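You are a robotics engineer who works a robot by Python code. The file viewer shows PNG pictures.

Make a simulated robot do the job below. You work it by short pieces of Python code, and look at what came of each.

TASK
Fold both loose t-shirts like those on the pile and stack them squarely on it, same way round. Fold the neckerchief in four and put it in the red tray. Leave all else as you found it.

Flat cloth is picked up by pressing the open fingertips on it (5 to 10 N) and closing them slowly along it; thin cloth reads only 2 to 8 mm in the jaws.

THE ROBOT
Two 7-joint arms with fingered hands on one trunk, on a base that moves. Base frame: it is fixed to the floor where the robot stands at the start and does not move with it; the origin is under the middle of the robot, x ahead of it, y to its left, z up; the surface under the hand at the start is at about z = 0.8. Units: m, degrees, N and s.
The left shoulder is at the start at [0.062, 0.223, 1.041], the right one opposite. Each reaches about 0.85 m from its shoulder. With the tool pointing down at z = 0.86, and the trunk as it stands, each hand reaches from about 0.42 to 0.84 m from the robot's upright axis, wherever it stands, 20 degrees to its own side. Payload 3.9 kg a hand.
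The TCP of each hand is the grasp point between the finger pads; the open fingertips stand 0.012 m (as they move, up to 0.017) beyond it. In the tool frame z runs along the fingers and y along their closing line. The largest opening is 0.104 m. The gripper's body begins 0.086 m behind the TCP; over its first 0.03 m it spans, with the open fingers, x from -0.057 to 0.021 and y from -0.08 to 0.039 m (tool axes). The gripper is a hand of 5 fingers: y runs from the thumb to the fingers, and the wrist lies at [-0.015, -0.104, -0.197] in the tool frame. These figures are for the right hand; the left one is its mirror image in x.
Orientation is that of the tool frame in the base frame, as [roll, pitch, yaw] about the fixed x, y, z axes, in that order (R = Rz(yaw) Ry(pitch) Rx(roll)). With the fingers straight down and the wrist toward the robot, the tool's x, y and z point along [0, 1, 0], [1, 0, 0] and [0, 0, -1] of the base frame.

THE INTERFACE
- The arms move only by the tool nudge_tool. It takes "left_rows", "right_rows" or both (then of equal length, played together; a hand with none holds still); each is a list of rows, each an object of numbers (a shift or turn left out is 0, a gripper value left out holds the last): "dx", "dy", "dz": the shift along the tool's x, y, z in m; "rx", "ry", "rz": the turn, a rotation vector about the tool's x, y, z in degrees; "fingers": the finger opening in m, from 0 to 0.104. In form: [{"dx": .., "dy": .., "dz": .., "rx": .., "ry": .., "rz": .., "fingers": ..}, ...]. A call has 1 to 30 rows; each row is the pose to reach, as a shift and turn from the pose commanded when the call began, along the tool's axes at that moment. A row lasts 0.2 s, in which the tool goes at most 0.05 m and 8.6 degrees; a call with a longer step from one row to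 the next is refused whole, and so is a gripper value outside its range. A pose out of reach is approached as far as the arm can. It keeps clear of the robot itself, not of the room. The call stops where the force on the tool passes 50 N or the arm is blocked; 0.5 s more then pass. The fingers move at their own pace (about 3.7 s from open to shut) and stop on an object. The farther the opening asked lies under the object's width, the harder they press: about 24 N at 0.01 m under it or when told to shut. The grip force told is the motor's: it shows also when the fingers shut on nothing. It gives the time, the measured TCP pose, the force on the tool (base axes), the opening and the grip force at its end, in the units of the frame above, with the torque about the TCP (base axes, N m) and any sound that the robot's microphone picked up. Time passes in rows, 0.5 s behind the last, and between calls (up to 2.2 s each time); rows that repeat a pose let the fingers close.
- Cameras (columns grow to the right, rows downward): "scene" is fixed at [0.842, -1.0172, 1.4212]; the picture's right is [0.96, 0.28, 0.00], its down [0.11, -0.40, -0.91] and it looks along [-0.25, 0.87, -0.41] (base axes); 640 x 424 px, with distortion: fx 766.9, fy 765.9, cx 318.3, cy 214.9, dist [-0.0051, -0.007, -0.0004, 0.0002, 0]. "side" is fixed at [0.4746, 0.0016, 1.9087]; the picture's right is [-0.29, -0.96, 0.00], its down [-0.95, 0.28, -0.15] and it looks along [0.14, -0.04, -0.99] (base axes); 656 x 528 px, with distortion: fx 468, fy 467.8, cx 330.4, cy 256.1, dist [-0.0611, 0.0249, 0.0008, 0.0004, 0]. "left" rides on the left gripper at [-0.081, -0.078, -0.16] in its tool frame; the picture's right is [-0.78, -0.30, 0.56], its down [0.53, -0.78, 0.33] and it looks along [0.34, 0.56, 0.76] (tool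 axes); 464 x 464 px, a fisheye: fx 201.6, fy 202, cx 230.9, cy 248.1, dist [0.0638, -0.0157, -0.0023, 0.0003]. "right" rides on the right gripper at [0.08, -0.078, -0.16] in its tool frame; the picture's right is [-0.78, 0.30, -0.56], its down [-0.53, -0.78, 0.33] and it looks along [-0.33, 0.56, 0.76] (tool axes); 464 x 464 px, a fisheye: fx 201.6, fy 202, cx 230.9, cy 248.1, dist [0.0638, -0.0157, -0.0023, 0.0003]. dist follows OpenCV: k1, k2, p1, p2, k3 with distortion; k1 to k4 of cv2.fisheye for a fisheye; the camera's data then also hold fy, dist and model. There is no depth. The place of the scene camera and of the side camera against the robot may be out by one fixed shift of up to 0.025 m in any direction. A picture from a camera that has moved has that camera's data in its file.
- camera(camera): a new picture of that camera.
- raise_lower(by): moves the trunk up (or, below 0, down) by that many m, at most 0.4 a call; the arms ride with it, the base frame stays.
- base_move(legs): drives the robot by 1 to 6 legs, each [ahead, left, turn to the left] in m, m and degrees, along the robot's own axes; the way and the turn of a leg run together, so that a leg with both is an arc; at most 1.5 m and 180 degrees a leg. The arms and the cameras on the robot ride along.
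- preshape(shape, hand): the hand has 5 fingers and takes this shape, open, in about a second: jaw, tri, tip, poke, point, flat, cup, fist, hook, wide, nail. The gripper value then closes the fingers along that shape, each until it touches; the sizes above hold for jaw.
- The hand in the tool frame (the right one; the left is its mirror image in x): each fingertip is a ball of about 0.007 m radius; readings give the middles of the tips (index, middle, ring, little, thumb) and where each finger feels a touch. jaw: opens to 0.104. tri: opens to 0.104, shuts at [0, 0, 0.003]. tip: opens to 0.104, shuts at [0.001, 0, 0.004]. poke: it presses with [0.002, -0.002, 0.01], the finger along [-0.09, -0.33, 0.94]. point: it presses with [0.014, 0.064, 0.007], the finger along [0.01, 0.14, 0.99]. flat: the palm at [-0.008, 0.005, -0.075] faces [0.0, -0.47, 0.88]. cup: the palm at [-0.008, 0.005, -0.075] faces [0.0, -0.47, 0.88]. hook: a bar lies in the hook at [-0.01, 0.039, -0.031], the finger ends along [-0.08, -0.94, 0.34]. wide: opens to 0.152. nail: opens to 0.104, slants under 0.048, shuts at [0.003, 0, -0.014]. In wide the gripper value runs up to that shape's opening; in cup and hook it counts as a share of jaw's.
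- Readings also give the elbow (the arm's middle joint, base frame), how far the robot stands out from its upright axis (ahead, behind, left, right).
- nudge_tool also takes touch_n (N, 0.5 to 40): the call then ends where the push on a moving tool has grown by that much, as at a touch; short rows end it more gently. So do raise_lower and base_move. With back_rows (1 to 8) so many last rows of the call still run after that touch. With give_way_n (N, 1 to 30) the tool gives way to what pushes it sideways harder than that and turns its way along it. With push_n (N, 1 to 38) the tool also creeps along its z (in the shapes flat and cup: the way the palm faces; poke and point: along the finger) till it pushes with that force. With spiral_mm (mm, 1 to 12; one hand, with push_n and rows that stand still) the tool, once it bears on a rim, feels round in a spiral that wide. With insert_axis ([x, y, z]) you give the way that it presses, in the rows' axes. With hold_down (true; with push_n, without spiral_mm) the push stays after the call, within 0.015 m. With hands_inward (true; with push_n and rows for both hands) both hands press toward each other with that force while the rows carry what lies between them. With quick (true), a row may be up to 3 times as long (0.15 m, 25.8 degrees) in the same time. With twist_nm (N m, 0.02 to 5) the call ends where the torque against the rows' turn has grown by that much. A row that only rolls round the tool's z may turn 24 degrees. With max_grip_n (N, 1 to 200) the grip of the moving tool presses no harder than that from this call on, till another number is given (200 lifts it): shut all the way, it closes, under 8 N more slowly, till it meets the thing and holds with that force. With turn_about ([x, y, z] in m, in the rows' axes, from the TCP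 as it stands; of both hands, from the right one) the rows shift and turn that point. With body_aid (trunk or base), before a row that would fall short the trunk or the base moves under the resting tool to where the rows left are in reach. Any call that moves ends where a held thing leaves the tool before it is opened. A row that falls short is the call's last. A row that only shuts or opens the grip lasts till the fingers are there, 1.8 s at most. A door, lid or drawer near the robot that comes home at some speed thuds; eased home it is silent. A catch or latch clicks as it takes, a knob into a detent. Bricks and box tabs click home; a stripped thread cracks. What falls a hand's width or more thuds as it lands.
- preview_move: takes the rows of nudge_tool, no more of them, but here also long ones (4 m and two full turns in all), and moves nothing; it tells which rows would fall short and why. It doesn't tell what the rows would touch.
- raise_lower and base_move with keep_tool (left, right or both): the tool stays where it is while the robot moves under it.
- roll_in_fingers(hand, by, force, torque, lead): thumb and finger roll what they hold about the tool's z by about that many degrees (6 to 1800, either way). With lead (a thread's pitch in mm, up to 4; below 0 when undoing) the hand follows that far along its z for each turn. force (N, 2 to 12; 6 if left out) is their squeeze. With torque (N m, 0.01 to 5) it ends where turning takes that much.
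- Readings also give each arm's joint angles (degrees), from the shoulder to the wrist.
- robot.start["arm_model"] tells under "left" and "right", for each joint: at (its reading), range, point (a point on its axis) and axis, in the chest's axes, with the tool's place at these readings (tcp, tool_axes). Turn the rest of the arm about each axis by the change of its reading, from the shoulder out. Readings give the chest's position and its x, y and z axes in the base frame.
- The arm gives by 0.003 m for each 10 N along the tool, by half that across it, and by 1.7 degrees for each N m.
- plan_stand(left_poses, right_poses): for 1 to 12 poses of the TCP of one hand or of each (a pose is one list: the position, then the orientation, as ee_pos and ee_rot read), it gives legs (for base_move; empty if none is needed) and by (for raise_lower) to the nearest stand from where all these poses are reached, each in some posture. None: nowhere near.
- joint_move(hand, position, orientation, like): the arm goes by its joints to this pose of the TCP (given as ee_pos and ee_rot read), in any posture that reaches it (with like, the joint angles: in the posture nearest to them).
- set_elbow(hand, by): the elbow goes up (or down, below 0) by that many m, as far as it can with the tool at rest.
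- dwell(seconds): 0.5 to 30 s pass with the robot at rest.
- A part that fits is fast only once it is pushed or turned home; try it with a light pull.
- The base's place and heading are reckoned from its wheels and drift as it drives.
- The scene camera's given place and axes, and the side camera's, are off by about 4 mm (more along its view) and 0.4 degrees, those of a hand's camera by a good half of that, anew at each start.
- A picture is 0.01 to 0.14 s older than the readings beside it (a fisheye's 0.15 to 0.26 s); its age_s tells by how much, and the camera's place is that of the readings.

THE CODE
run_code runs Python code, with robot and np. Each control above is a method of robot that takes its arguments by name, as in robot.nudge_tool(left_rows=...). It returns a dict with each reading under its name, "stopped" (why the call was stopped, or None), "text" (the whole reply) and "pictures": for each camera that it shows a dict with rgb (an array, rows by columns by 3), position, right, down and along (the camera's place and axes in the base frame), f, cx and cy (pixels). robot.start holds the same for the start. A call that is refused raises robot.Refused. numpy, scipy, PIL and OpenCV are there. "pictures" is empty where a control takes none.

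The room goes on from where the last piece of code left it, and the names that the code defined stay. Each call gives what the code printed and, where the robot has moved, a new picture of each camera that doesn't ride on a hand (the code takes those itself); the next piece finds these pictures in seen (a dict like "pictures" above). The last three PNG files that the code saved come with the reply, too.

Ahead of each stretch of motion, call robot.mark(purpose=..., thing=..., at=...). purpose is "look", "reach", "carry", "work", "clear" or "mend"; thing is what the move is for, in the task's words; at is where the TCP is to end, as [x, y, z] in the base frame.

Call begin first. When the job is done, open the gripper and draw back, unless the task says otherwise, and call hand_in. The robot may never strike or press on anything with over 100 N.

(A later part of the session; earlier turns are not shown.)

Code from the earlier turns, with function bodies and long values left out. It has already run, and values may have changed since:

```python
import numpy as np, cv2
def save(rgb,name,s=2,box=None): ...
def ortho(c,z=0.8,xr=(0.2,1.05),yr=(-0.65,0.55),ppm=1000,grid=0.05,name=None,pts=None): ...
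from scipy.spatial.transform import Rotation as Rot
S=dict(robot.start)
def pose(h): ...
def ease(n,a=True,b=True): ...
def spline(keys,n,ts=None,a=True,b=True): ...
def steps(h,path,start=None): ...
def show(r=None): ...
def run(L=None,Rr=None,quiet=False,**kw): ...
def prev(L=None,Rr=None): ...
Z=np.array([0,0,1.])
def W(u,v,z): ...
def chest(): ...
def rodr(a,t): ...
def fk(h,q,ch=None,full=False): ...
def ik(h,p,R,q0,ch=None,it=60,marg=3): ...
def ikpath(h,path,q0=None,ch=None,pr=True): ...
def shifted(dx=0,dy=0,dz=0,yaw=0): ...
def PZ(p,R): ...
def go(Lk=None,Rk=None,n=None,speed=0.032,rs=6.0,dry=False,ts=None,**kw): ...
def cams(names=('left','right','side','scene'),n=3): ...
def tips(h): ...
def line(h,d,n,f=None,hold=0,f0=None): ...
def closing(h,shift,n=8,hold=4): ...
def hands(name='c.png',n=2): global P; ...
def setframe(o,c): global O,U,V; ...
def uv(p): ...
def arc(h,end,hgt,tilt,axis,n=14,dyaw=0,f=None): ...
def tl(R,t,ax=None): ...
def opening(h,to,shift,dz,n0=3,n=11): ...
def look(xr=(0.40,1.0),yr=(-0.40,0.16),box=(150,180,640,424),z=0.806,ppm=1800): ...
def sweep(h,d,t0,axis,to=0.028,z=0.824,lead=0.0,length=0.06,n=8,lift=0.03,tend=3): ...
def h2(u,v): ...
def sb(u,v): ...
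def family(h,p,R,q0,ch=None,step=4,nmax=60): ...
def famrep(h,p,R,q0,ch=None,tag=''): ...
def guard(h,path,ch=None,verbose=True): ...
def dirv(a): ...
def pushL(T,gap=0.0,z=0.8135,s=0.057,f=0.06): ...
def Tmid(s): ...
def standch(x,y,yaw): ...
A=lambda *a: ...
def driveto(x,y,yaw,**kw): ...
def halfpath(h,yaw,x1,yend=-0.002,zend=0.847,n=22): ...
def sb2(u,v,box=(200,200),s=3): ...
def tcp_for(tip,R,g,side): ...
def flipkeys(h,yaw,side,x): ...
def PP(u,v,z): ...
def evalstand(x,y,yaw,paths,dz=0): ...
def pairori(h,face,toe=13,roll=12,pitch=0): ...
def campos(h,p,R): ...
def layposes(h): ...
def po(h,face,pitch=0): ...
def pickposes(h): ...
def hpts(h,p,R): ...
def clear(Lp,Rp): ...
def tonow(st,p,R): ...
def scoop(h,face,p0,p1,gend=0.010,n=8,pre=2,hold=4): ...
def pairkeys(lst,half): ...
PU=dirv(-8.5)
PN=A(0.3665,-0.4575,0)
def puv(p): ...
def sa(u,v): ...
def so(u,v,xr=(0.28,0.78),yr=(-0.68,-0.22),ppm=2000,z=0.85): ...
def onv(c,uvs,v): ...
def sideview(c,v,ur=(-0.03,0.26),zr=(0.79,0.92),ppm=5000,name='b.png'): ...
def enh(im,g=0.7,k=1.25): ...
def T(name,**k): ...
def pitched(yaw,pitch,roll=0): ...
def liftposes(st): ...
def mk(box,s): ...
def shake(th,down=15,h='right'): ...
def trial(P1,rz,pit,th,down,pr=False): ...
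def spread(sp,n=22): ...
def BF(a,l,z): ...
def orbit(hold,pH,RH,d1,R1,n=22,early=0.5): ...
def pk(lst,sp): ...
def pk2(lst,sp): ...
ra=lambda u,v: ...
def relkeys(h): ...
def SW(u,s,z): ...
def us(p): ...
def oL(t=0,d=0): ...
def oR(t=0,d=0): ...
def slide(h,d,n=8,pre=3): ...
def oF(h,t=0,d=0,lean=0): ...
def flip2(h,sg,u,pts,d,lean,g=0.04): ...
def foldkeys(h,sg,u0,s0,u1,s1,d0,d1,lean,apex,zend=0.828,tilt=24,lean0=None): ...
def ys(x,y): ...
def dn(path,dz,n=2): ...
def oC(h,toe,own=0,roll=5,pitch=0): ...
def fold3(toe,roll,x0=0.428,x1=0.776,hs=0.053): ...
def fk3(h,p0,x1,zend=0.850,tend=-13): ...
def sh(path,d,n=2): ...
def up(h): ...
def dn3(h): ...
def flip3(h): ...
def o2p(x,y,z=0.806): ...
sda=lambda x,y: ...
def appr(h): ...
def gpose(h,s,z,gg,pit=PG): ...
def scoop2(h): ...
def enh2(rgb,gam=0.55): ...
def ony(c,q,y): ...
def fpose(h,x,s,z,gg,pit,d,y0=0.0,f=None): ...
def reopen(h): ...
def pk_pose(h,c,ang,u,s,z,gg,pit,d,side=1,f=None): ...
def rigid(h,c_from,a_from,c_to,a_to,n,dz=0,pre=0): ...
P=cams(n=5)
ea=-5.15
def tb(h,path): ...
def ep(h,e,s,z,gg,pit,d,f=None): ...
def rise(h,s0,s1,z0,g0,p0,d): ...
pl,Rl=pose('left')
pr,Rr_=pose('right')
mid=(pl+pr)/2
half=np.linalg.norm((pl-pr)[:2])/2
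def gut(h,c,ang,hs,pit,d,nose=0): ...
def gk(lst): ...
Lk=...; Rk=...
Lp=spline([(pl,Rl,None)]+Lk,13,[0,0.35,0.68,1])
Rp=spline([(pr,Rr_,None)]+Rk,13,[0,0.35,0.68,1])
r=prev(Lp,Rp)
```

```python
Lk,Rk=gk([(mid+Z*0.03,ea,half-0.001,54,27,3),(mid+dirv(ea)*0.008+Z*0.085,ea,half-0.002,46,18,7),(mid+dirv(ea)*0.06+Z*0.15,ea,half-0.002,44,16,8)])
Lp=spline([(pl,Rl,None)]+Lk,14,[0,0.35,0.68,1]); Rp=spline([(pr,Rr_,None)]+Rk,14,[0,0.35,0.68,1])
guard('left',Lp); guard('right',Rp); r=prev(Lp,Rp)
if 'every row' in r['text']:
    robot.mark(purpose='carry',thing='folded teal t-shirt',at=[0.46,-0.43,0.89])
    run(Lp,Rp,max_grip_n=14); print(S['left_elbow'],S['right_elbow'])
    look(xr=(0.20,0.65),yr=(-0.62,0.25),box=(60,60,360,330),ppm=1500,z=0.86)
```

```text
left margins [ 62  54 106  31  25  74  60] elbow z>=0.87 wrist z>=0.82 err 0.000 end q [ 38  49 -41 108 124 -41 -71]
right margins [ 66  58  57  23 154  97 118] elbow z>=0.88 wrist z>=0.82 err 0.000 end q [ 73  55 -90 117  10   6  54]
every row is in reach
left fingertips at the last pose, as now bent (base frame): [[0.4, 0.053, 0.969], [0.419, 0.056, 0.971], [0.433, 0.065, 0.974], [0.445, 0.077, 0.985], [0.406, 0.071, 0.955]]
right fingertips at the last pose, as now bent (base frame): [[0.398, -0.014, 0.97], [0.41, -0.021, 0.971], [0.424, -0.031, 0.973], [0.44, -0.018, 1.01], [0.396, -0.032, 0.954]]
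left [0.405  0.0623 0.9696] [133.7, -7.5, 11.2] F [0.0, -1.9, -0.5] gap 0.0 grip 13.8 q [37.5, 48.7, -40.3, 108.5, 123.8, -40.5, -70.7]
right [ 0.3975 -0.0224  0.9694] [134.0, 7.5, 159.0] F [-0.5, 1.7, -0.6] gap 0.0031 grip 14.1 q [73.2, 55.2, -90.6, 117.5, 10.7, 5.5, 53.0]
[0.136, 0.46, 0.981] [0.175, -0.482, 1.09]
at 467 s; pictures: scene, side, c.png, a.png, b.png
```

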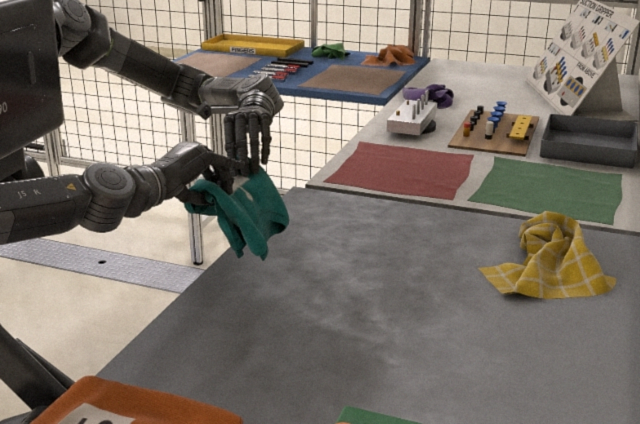

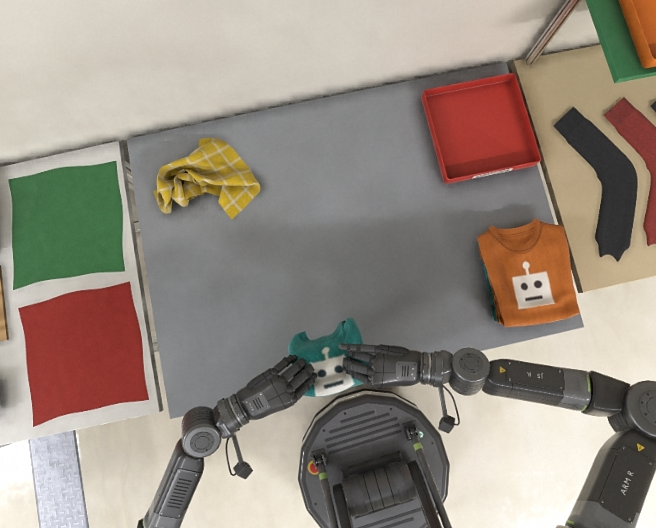

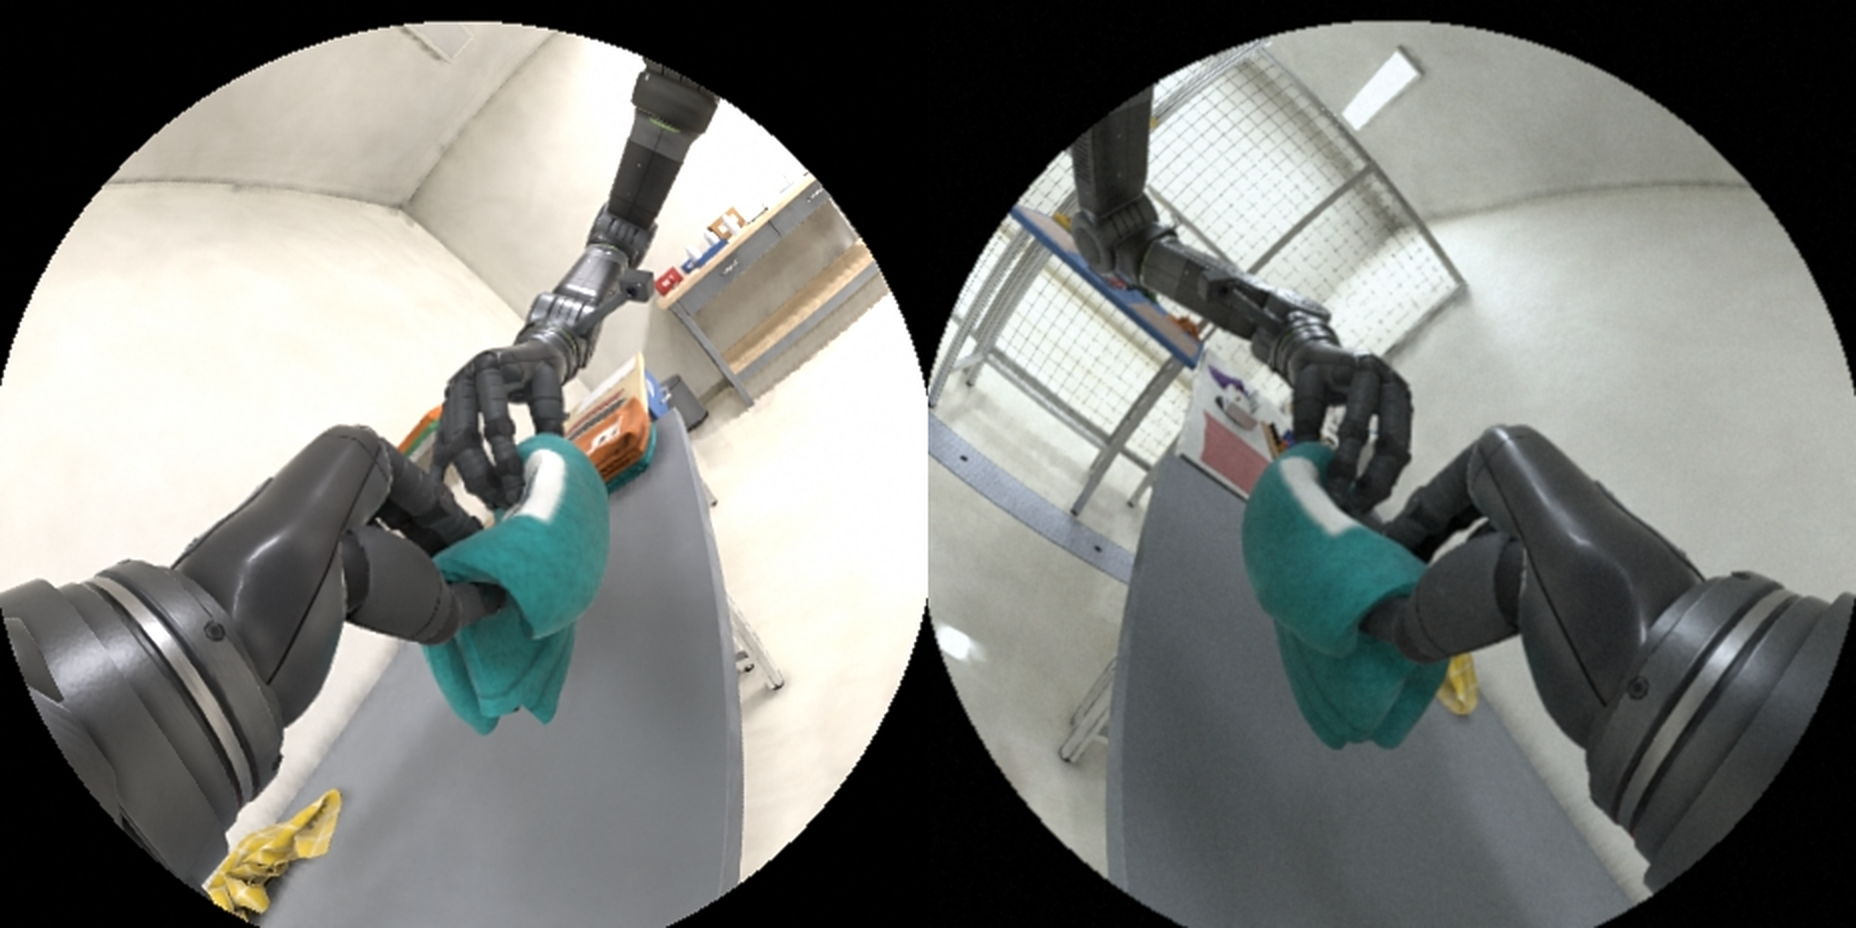

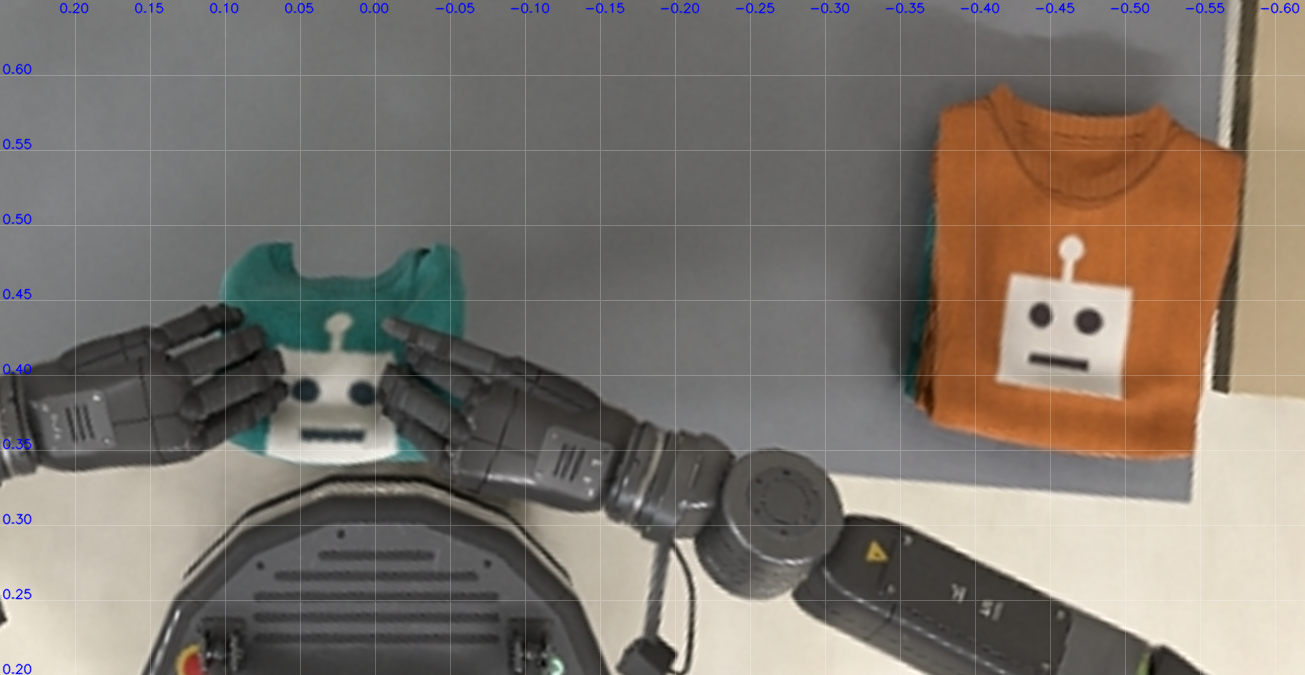

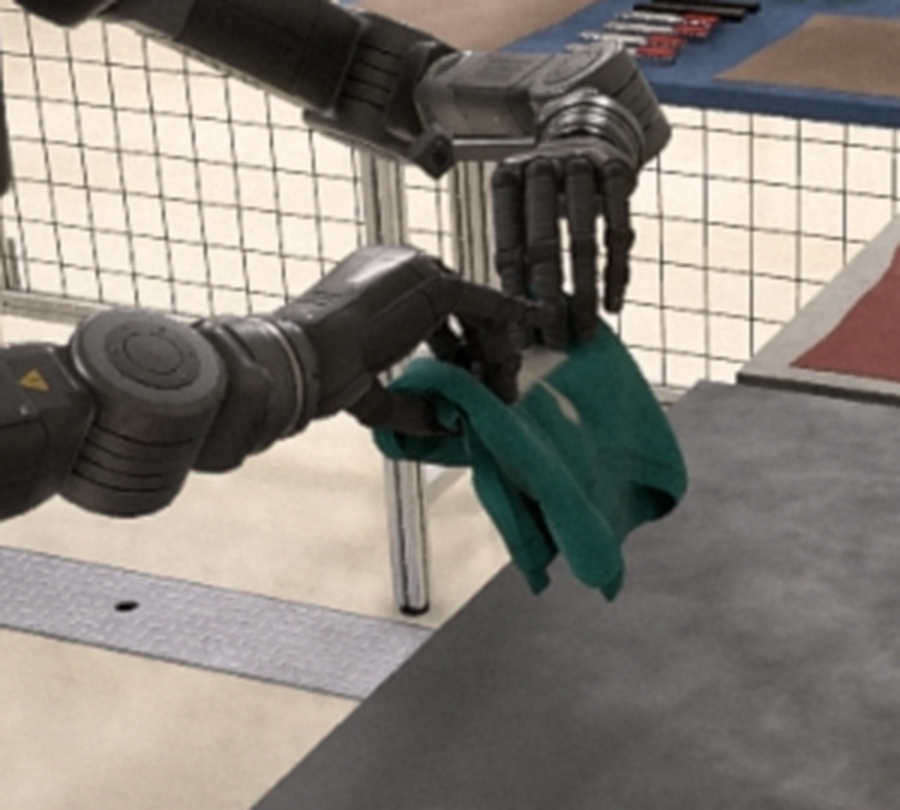

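```python
sca=mk((60,60,360,330),3)
sda=lambda x,y: o2p(x,y,0.86)
T('collarR',sc=(610,598),sd=(0.487,-0.043)); T('shoulderL',sc=(686,490),sd=(0.487,0.062))
T('hemL',l=(488,733),sc=(640,530)) ; T('hemR',r=(1338,748),sc=(534,592))
T('Lcorner',l=(533,638),sd=(0.352,0.085)); 
print(PN,PU)
save(enh2(P['scene']['rgb'],0.8),'a.png',5,(0,330,280,424))
ortho(P['side'],z=0.865,xr=(0.30,0.65),yr=(-0.62,-0.31),ppm=3000,grid=0.05,name='b.png')
save(enh2(P['left']['rgb'],0.8),'c.png',6,(200,180,360,380))
```

```text
collarR [ 0.485 -0.043  0.882] [array([ 1.1, -0.1]), array([0.5, 0.6])]
shoulderL [0.489 0.061 0.895] [array([-1.2,  0. ]), array([-0.5, -0.7])]
hemL [0.471 0.068 0.872] [array([ 8.7, -2.7]), array([ 5.7, -4. ])]
hemR [ 0.444 -0.053  0.879] [array([ 2.6, -4.3]), array([-1.7,  3.4])]
Lcorner [0.372 0.086 0.941] [array([ 10.2, -11.8]), array([-5.2, -3.5])]
[ 0.3665 -0.4575  0.    ] [ 0.989  -0.1478  0.    ]
at 467 s; pictures: a.png, b.png, c.png
```

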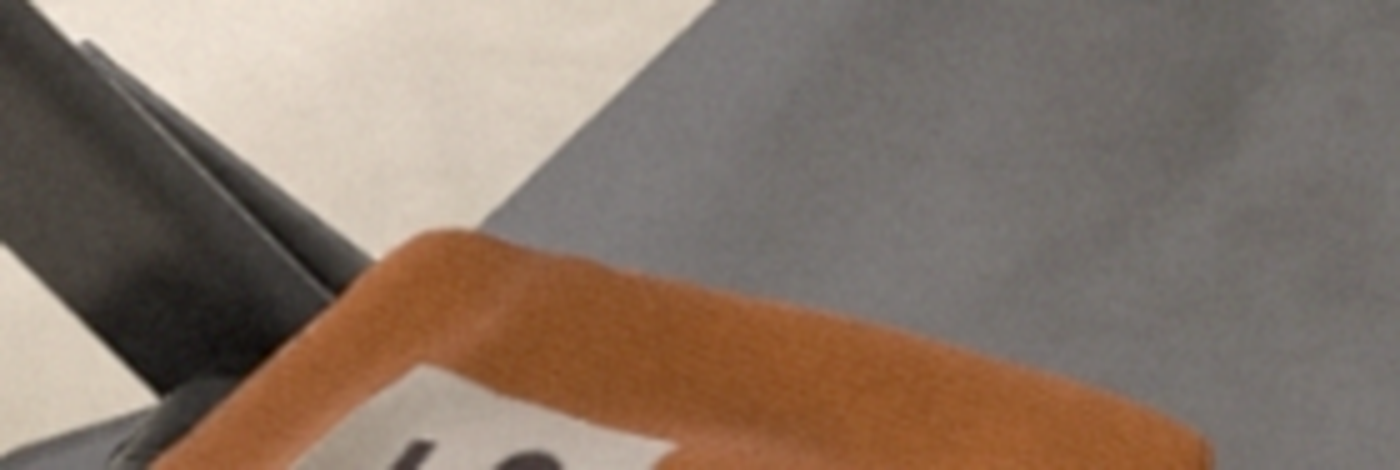

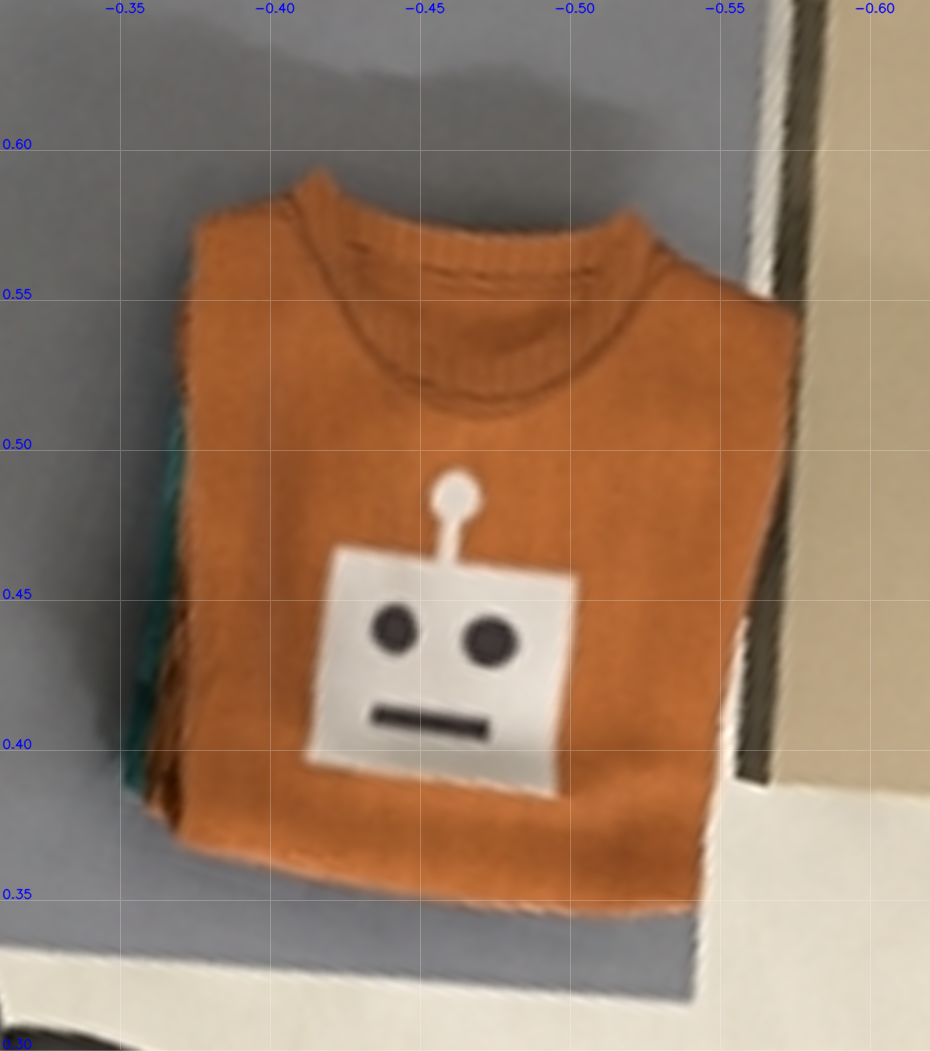

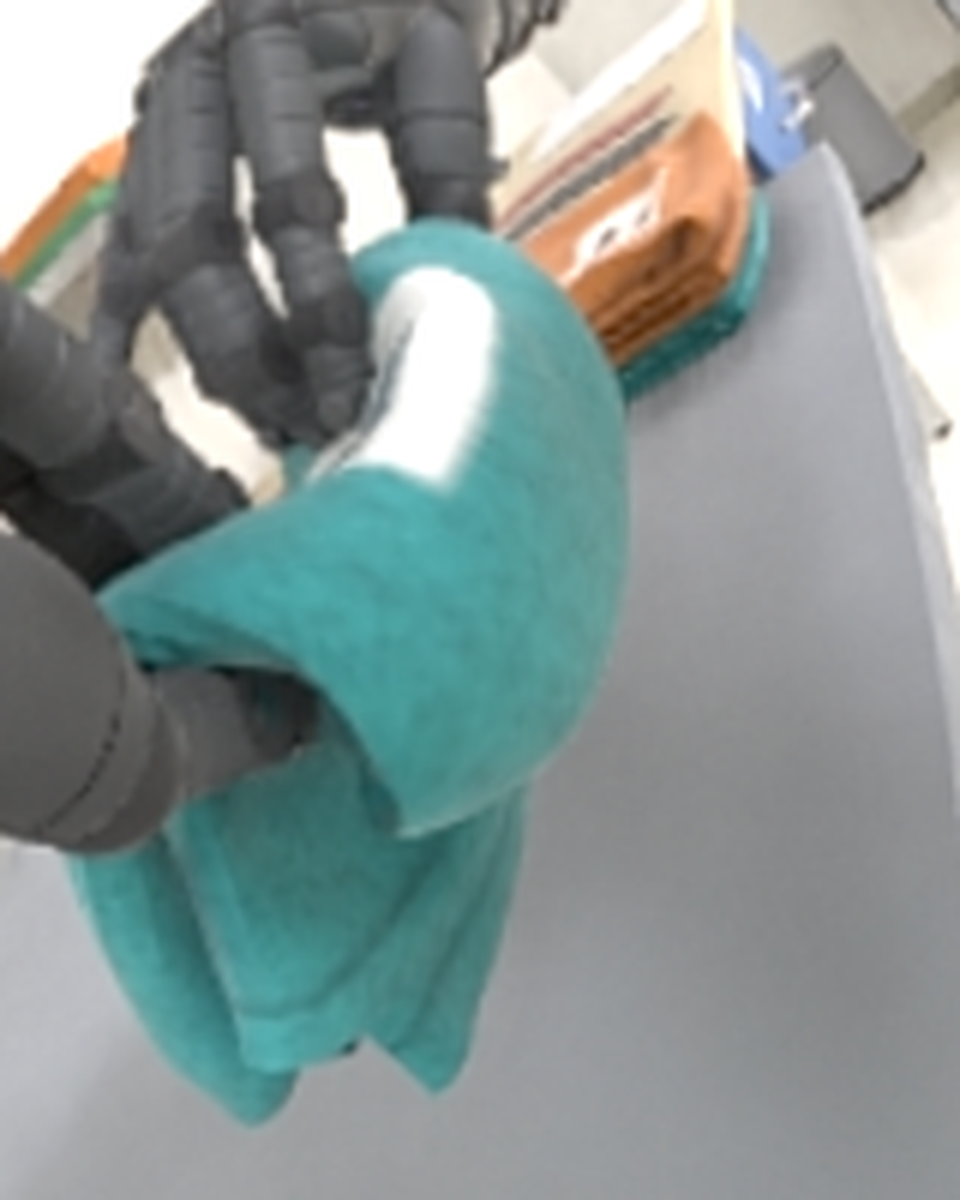

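```python
pl,Rl=pose('left'); pr,Rr_=pose('right'); mid=(pl+pr)/2
hs=half-0.004
m1=mid+dirv(ea)*0.095+Z*0.04
Lk,Rk=gk([(m1,ea,hs,44,16,8)])
Lp=spline([(pl,Rl,None)]+Lk,7); Rp=spline([(pr,Rr_,None)]+Rk,7)
def at(du,z): q=m1+dirv(ea)*du; q[2]=z; return q
Ld,Rd=gk([(at(0,0.965),ea,hs,44,16,6),(at(-0.03,0.935),ea,hs,46,16,-8),(at(-0.06,0.91),ea,hs,48,16,-16),(at(-0.067,0.895),ea,hs,52,16,0)])
for h,pth in(('left',Lp+Ld),('right',Rp+Rd)):
    o=ikpath(h,pth,pr=False)
    for k in o[6:]: print(h,np.round(k[0]).astype(int),np.round(k[3][3],2),np.round(k[3][5],2),round(k[1],3))
r=prev(Lp+Ld,Rp+Rd)
```

```text
left [ 53  37 -43  87 124 -50 -70] [0.21 0.41 1.  ] [0.46 0.26 1.07] 0.0
left [ 49  36 -43  84 124 -51 -75] [0.2  0.4  0.98] [0.47 0.26 1.03] 0.0
left [ 47  38 -46  85 126 -51 -65] [0.19 0.41 0.98] [0.45 0.27 1.  ] 0.0
left [ 42  40 -46  89 128 -49 -62] [0.17 0.42 0.97] [0.43 0.27 0.97] 0.0
left [ 32  37 -37  90 132 -50 -85] [0.14 0.41 0.93] [0.41 0.28 0.93] 0.0
right [  89   47 -100   98   12   17   62] [ 0.22 -0.45  1.14] [ 0.42 -0.23  1.07] 0.0
right [ 82  45 -98  95  13  19  59] [ 0.22 -0.44  1.11] [ 0.42 -0.23  1.03] 0.0
right [  81   46 -102   96   17   20   66] [ 0.22 -0.45  1.1 ] [ 0.41 -0.23  1.  ] 0.0
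right [  76   47 -101   99   19   19   66] [ 0.21 -0.45  1.09] [ 0.39 -0.23  0.97] 0.0
right [ 58  48 -85 100  17  21  44] [ 0.18 -0.45  1.03] [ 0.36 -0.23  0.93] 0.0
every row is in reach
left fingertips at the last pose, as now bent (base frame): [[0.428, 0.049, 0.896], [0.445, 0.053, 0.896], [0.461, 0.061, 0.895], [0.474, 0.074, 0.904], [0.43, 0.064, 0.88]]
right fingertips at the last pose, as now bent (base frame): [[0.426, -0.015, 0.897], [0.438, -0.022, 0.895], [0.452, -0.033, 0.895], [0.471, -0.024, 0.934], [0.421, -0.029, 0.878]]
at 467 s; pictures: scene, side
```

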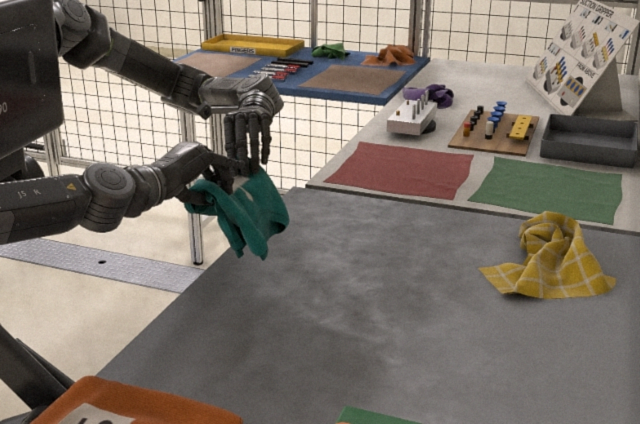

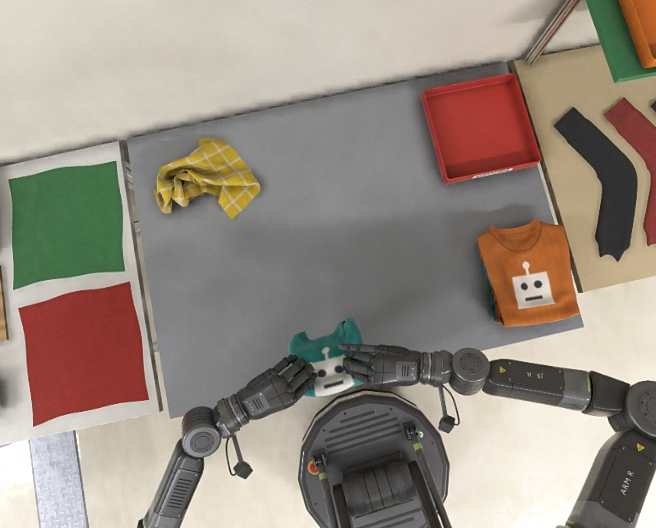

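```python
robot.mark(purpose='carry',thing='folded teal t-shirt',at=[0.45,-0.47,0.895])
run(Lp,Rp,max_grip_n=14,quiet=True)
pl,_=pose('left'); pr,_=pose('right'); mid=(pl+pr)/2; b=S['robot x, y, heading']
rel=Rot.from_euler('z',-b[2],degrees=True).apply(mid-A(b[0],b[1],0)); hdn=-8.3-(ea-b[2])
tgt=PP(0.148,0,0)+A(0.001,-0.001,0); bp=tgt-Rot.from_euler('z',hdn,degrees=True).apply([rel[0],rel[1],0]); print(bp,hdn)
driveto(bp[0],bp[1],hdn)
look(xr=(0.25,0.70),yr=(-0.75,-0.20),box=(0,200,300,424),ppm=2000,z=0.865)
```

```text
[-0.0179 -0.4584  0.    ] -3.95
left [ 0.5209 -0.44    1.0089] [133.8, -7.5, 8.2] F [0.1, -0.6, -0.6] gap 0.0 grip 14.1 q [53.0, 37.5, -42.7, 88.2, 123.3, -49.8, -69.5]
right [ 0.5097 -0.5195  1.0091] [133.9, 7.5, 155.6] F [-0.5, 0.3, -0.3] gap 0.0031 grip 13.7 q [88.9, 47.1, -99.7, 98.9, 12.4, 16.4, 62.6]
base [-0.0153, -0.4632, -3.5] elbows [0.249, -0.066, 0.998] [0.217, -0.927, 1.138]
at 473 s; pictures: scene, side, c.png, a.png, b.png
```

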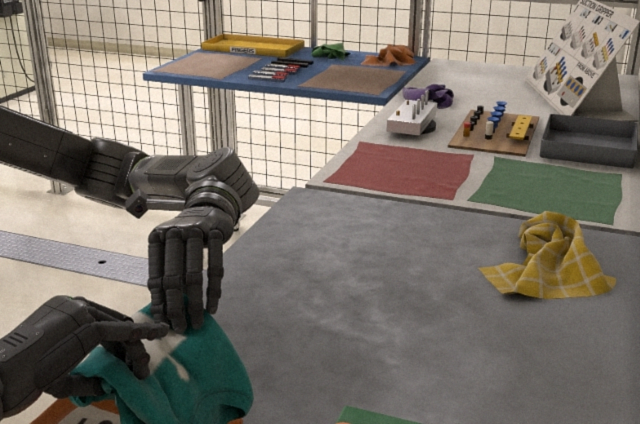

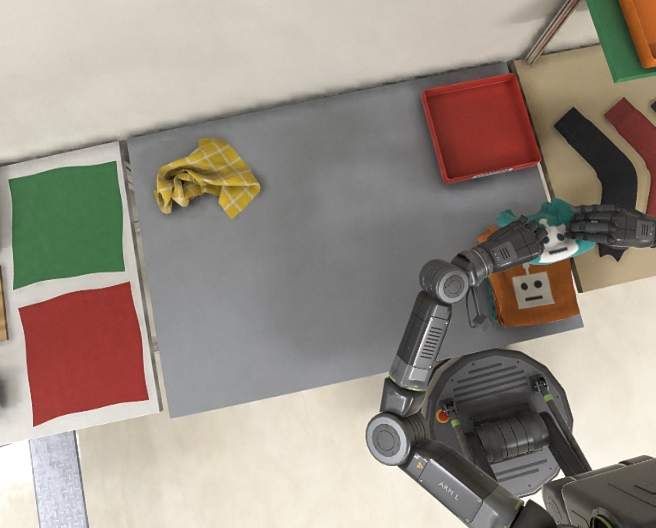

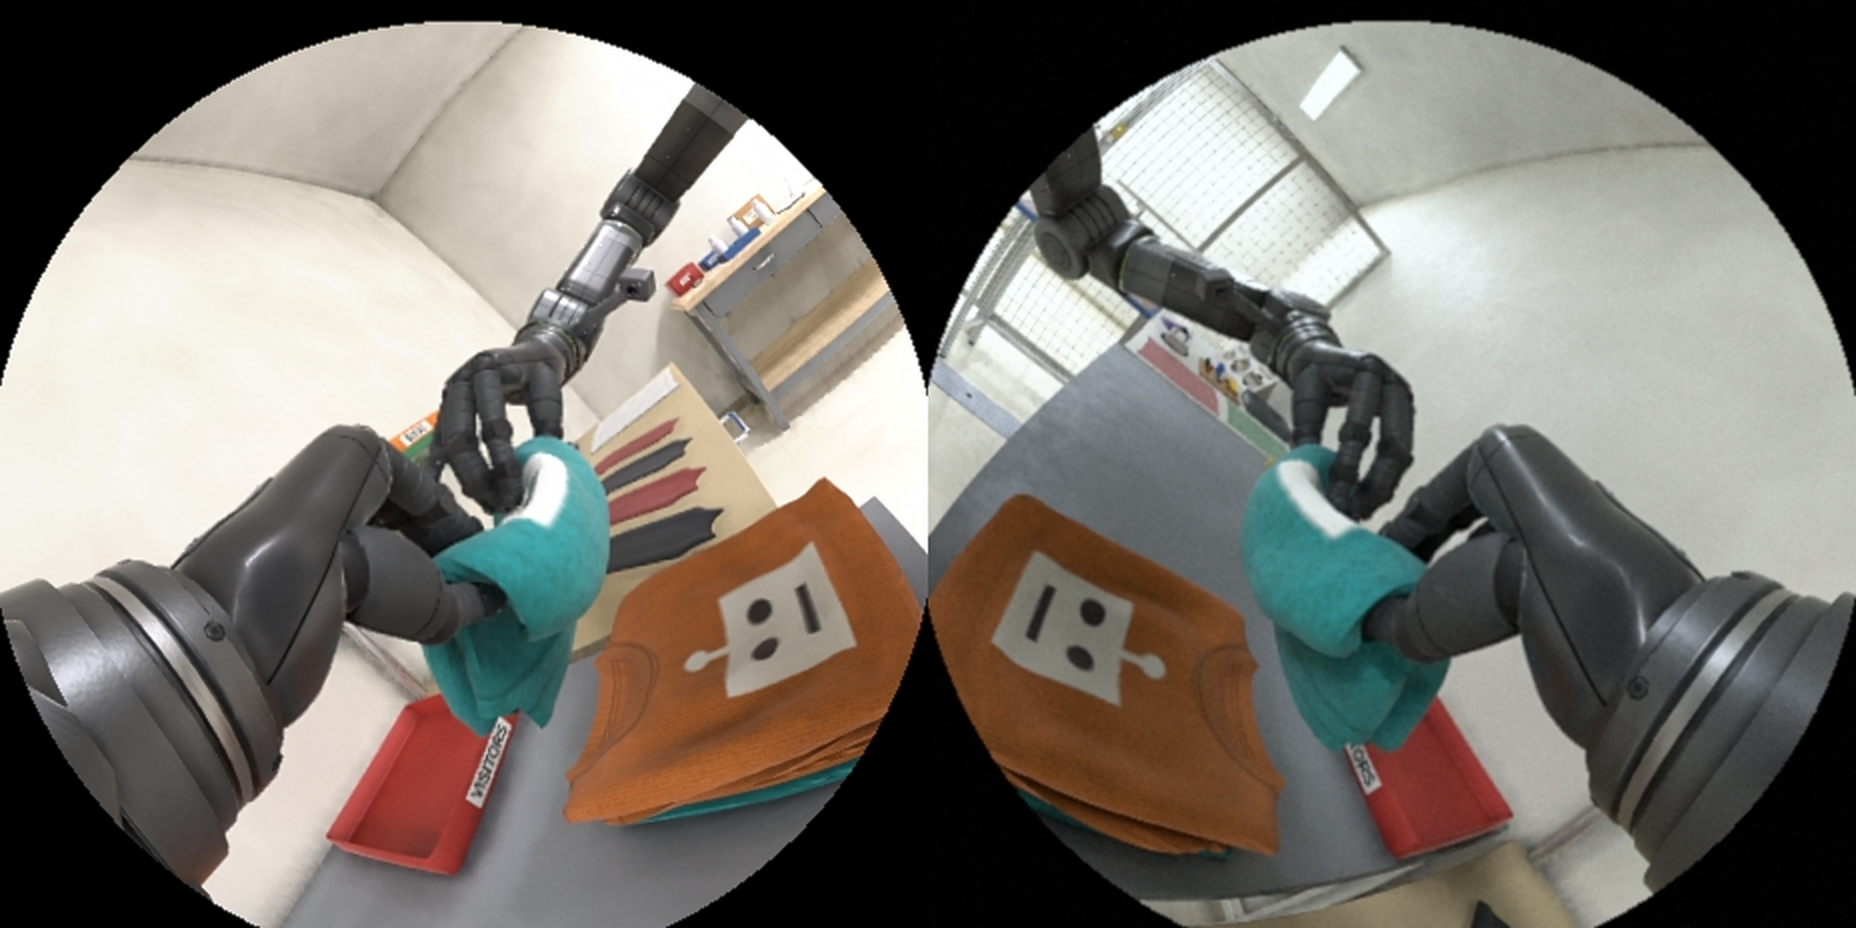

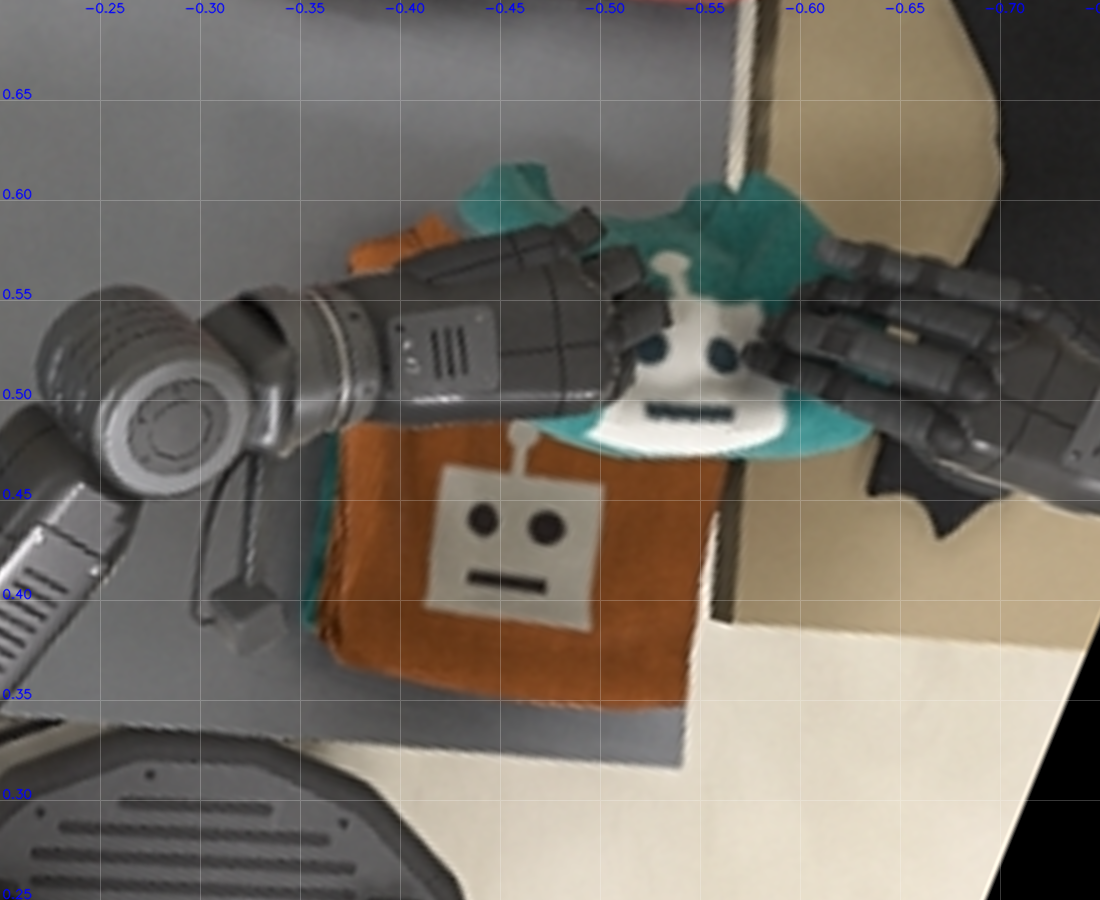

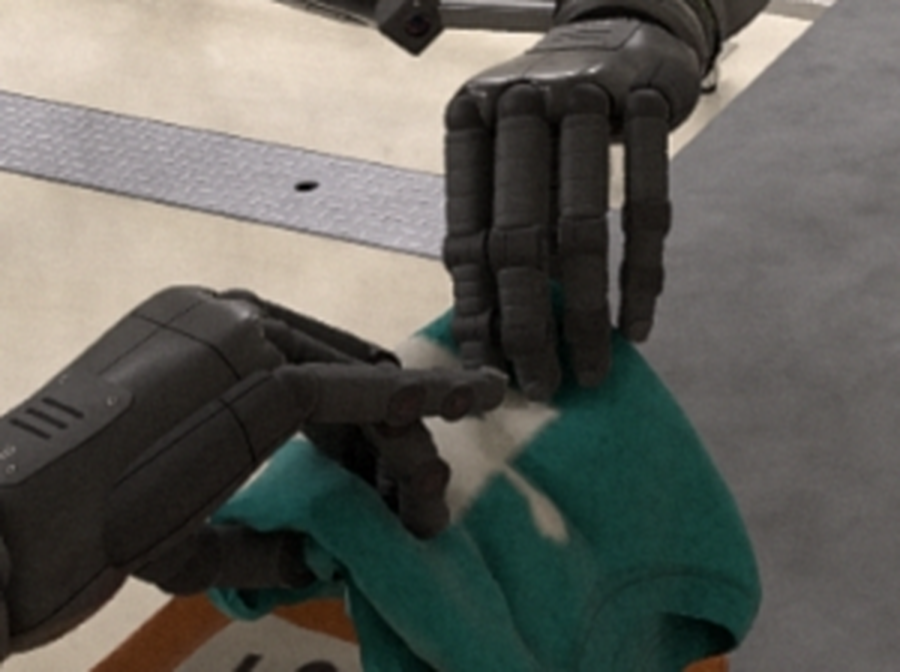

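```python
F={}
for nm,l_,r_ in [('eyeL',(765,649),(1092,612)),('eyeR',(759,611),(1080,657)),('ball',(697,661),(1153,666)),('BL',(857,645),(1034,551)),('BR',(813,541),(991,646)),('TL',(727,697),(1133,603)),('TR',(719,598),(1121,706)),('colL',(565,776),(1258,660)),('colR',(595,660),(1285,788)),('shR',(620,600),(1277,852)),('shL',(565,820),(1238,612)),('nearR',(826,479),(929,603)),('hem1',(543,728),(1390,750)),('hem2',(500,716),(1338,748))]:
    F[nm]=T(nm,l=l_,r=r_)
print('print heading',np.degrees(np.arctan2(*((F['TL']+F['TR']-F['BL']-F['BR'])[[1,0]]))),np.degrees(np.arctan2(*((F['TL']+F['BL']-F['TR']-F['BR'])[[1,0]])))-90)
print(puv(F['eyeL']),puv(F['eyeR']),puv((pose('left')[0]+pose('right')[0])/2))
```

```text
eyeL [ 0.433 -0.453  0.866] [array([ 1. , -0.3]), array([0.9, 0.2])]
eyeR [ 0.428 -0.486  0.862] [array([ 0.8, -0.2]), array([0.8, 0.2])]
ball [ 0.476 -0.476  0.861] [array([ 0.6, -0.1]), array([0.6, 0. ])]
BL [ 0.389 -0.423  0.865] [array([ 0.9, -0.5]), array([0.7, 0.4])]
BR [ 0.377 -0.504  0.87 ] [array([ 0.1, -0.1]), array([0.1, 0.1])]
TL [ 0.461 -0.434  0.867] [array([ 0.9, -0.1]), array([0.7, 0.1])]
TR [ 0.449 -0.513  0.866] [array([ 0.1, -0. ]), array([ 0.1, -0. ])]
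colL [ 0.585 -0.434  0.85 ] [array([0.6, 0.1]), array([ 0.5, -0.1])]
colR [ 0.572 -0.548  0.844] [array([0.6, 0.1]), array([ 0.8, -0.2])]
shR [ 0.536 -0.594  0.856] [array([1.1, 0.1]), array([ 1.6, -0.4])]
shL [ 0.569 -0.393  0.861] [array([1.7, 0.3]), array([ 1.1, -0.2])]
nearR [ 0.347 -0.515  0.894] [array([ 1.4, -1.4]), array([2.3, 1.9])]
hem1 [ 0.664 -0.525  0.845] [array([-14.3,  -7.6]), array([-17.1,   3.8])]
hem2 [ 0.66  -0.512  0.849] [array([6. , 1.8]), array([ 6. , -2.6])]
print heading -8.097446978610153 -8.537934395160548
[0.065 0.014 0.866] [ 0.065 -0.019  0.862] [ 0.15  -0.     1.009]
at 473 s; pictures: none, as the robot has not moved
```

```python
TG=A(0.444,-0.479,0); ca=-9.8; pu=dirv(-8.3)
def at(du,z): return TG+pu*du+Z*z
pl,Rl=pose('left'); pr,Rr_=pose('right')
Lk,Rk=gk([(at(0.067,0.951),ca,hs,44,16,8),(at(0.042,0.938),ca,hs+0.001,44,16,0),(at(0.014,0.923),ca,hs+0.001,44,16,-22),(at(-0.006,0.917),ca,hs+0.001,44,16,-38)])
ts=[0,0.3,0.5,0.77,1]
Lp=spline([(pl,Rl,None)]+Lk,20,ts); Rp=spline([(pr,Rr_,None)]+Rk,20,ts)
guard('left',Lp); guard('right',Rp); print(clear(Lp,Rp).min(),steps('left',Lp)); r=prev(Lp,Rp)
if 'every row' in r['text'] and clear(Lp,Rp).min()>0.02:
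    robot.mark(purpose='carry',thing='folded teal t-shirt (onto the pile)',at=[float(v) for v in Lp[-1][0]])
    run(Lp,Rp,max_grip_n=14)
    look(xr=(0.25,0.70),yr=(-0.75,-0.20),box=(0,250,300,424),ppm=2000,z=0.885)
```

```text
left margins [113  57  91  57  36  58  93] elbow z>=0.97 wrist z>=1.00 err 0.000 end q [ 52  40 -56  85 128 -57 -37]
right margins [ 77  68  27  43 140  92  81] elbow z>=1.09 wrist z>=1.00 err 0.000 end q [  93   45 -120   99   24   23   91]
0.035 [np.float64(0.011665031184022212), np.float64(4.9723244938964735)]
every row is in reach
left fingertips at the last pose, as now bent (base frame): [[0.44, -0.446, 0.92], [0.455, -0.442, 0.909], [0.467, -0.435, 0.9], [0.485, -0.425, 0.901], [0.435, -0.427, 0.909]]
right fingertips at the last pose, as now bent (base frame): [[0.432, -0.51, 0.918], [0.44, -0.518, 0.909], [0.451, -0.529, 0.901], [0.492, -0.52, 0.918], [0.416, -0.525, 0.908]]
left [ 0.4447 -0.4371  0.9169] [148.2, 36.1, 10.3] F [0.1, -0.8, -0.3] gap 0.0 grip 13.6 q [52.1, 39.8, -55.2, 85.5, 126.9, -56.6, -36.8]
right [ 0.4316 -0.5185  0.9171] [148.3, -36.3, 150.1] F [0.1, 0.4, 0.3] gap 0.0029 grip 13.9 q [93.3, 44.9, -120.0, 99.3, 23.2, 22.8, 91.6]
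at 479 s; pictures: scene, side, c.png, a.png, b.png
```

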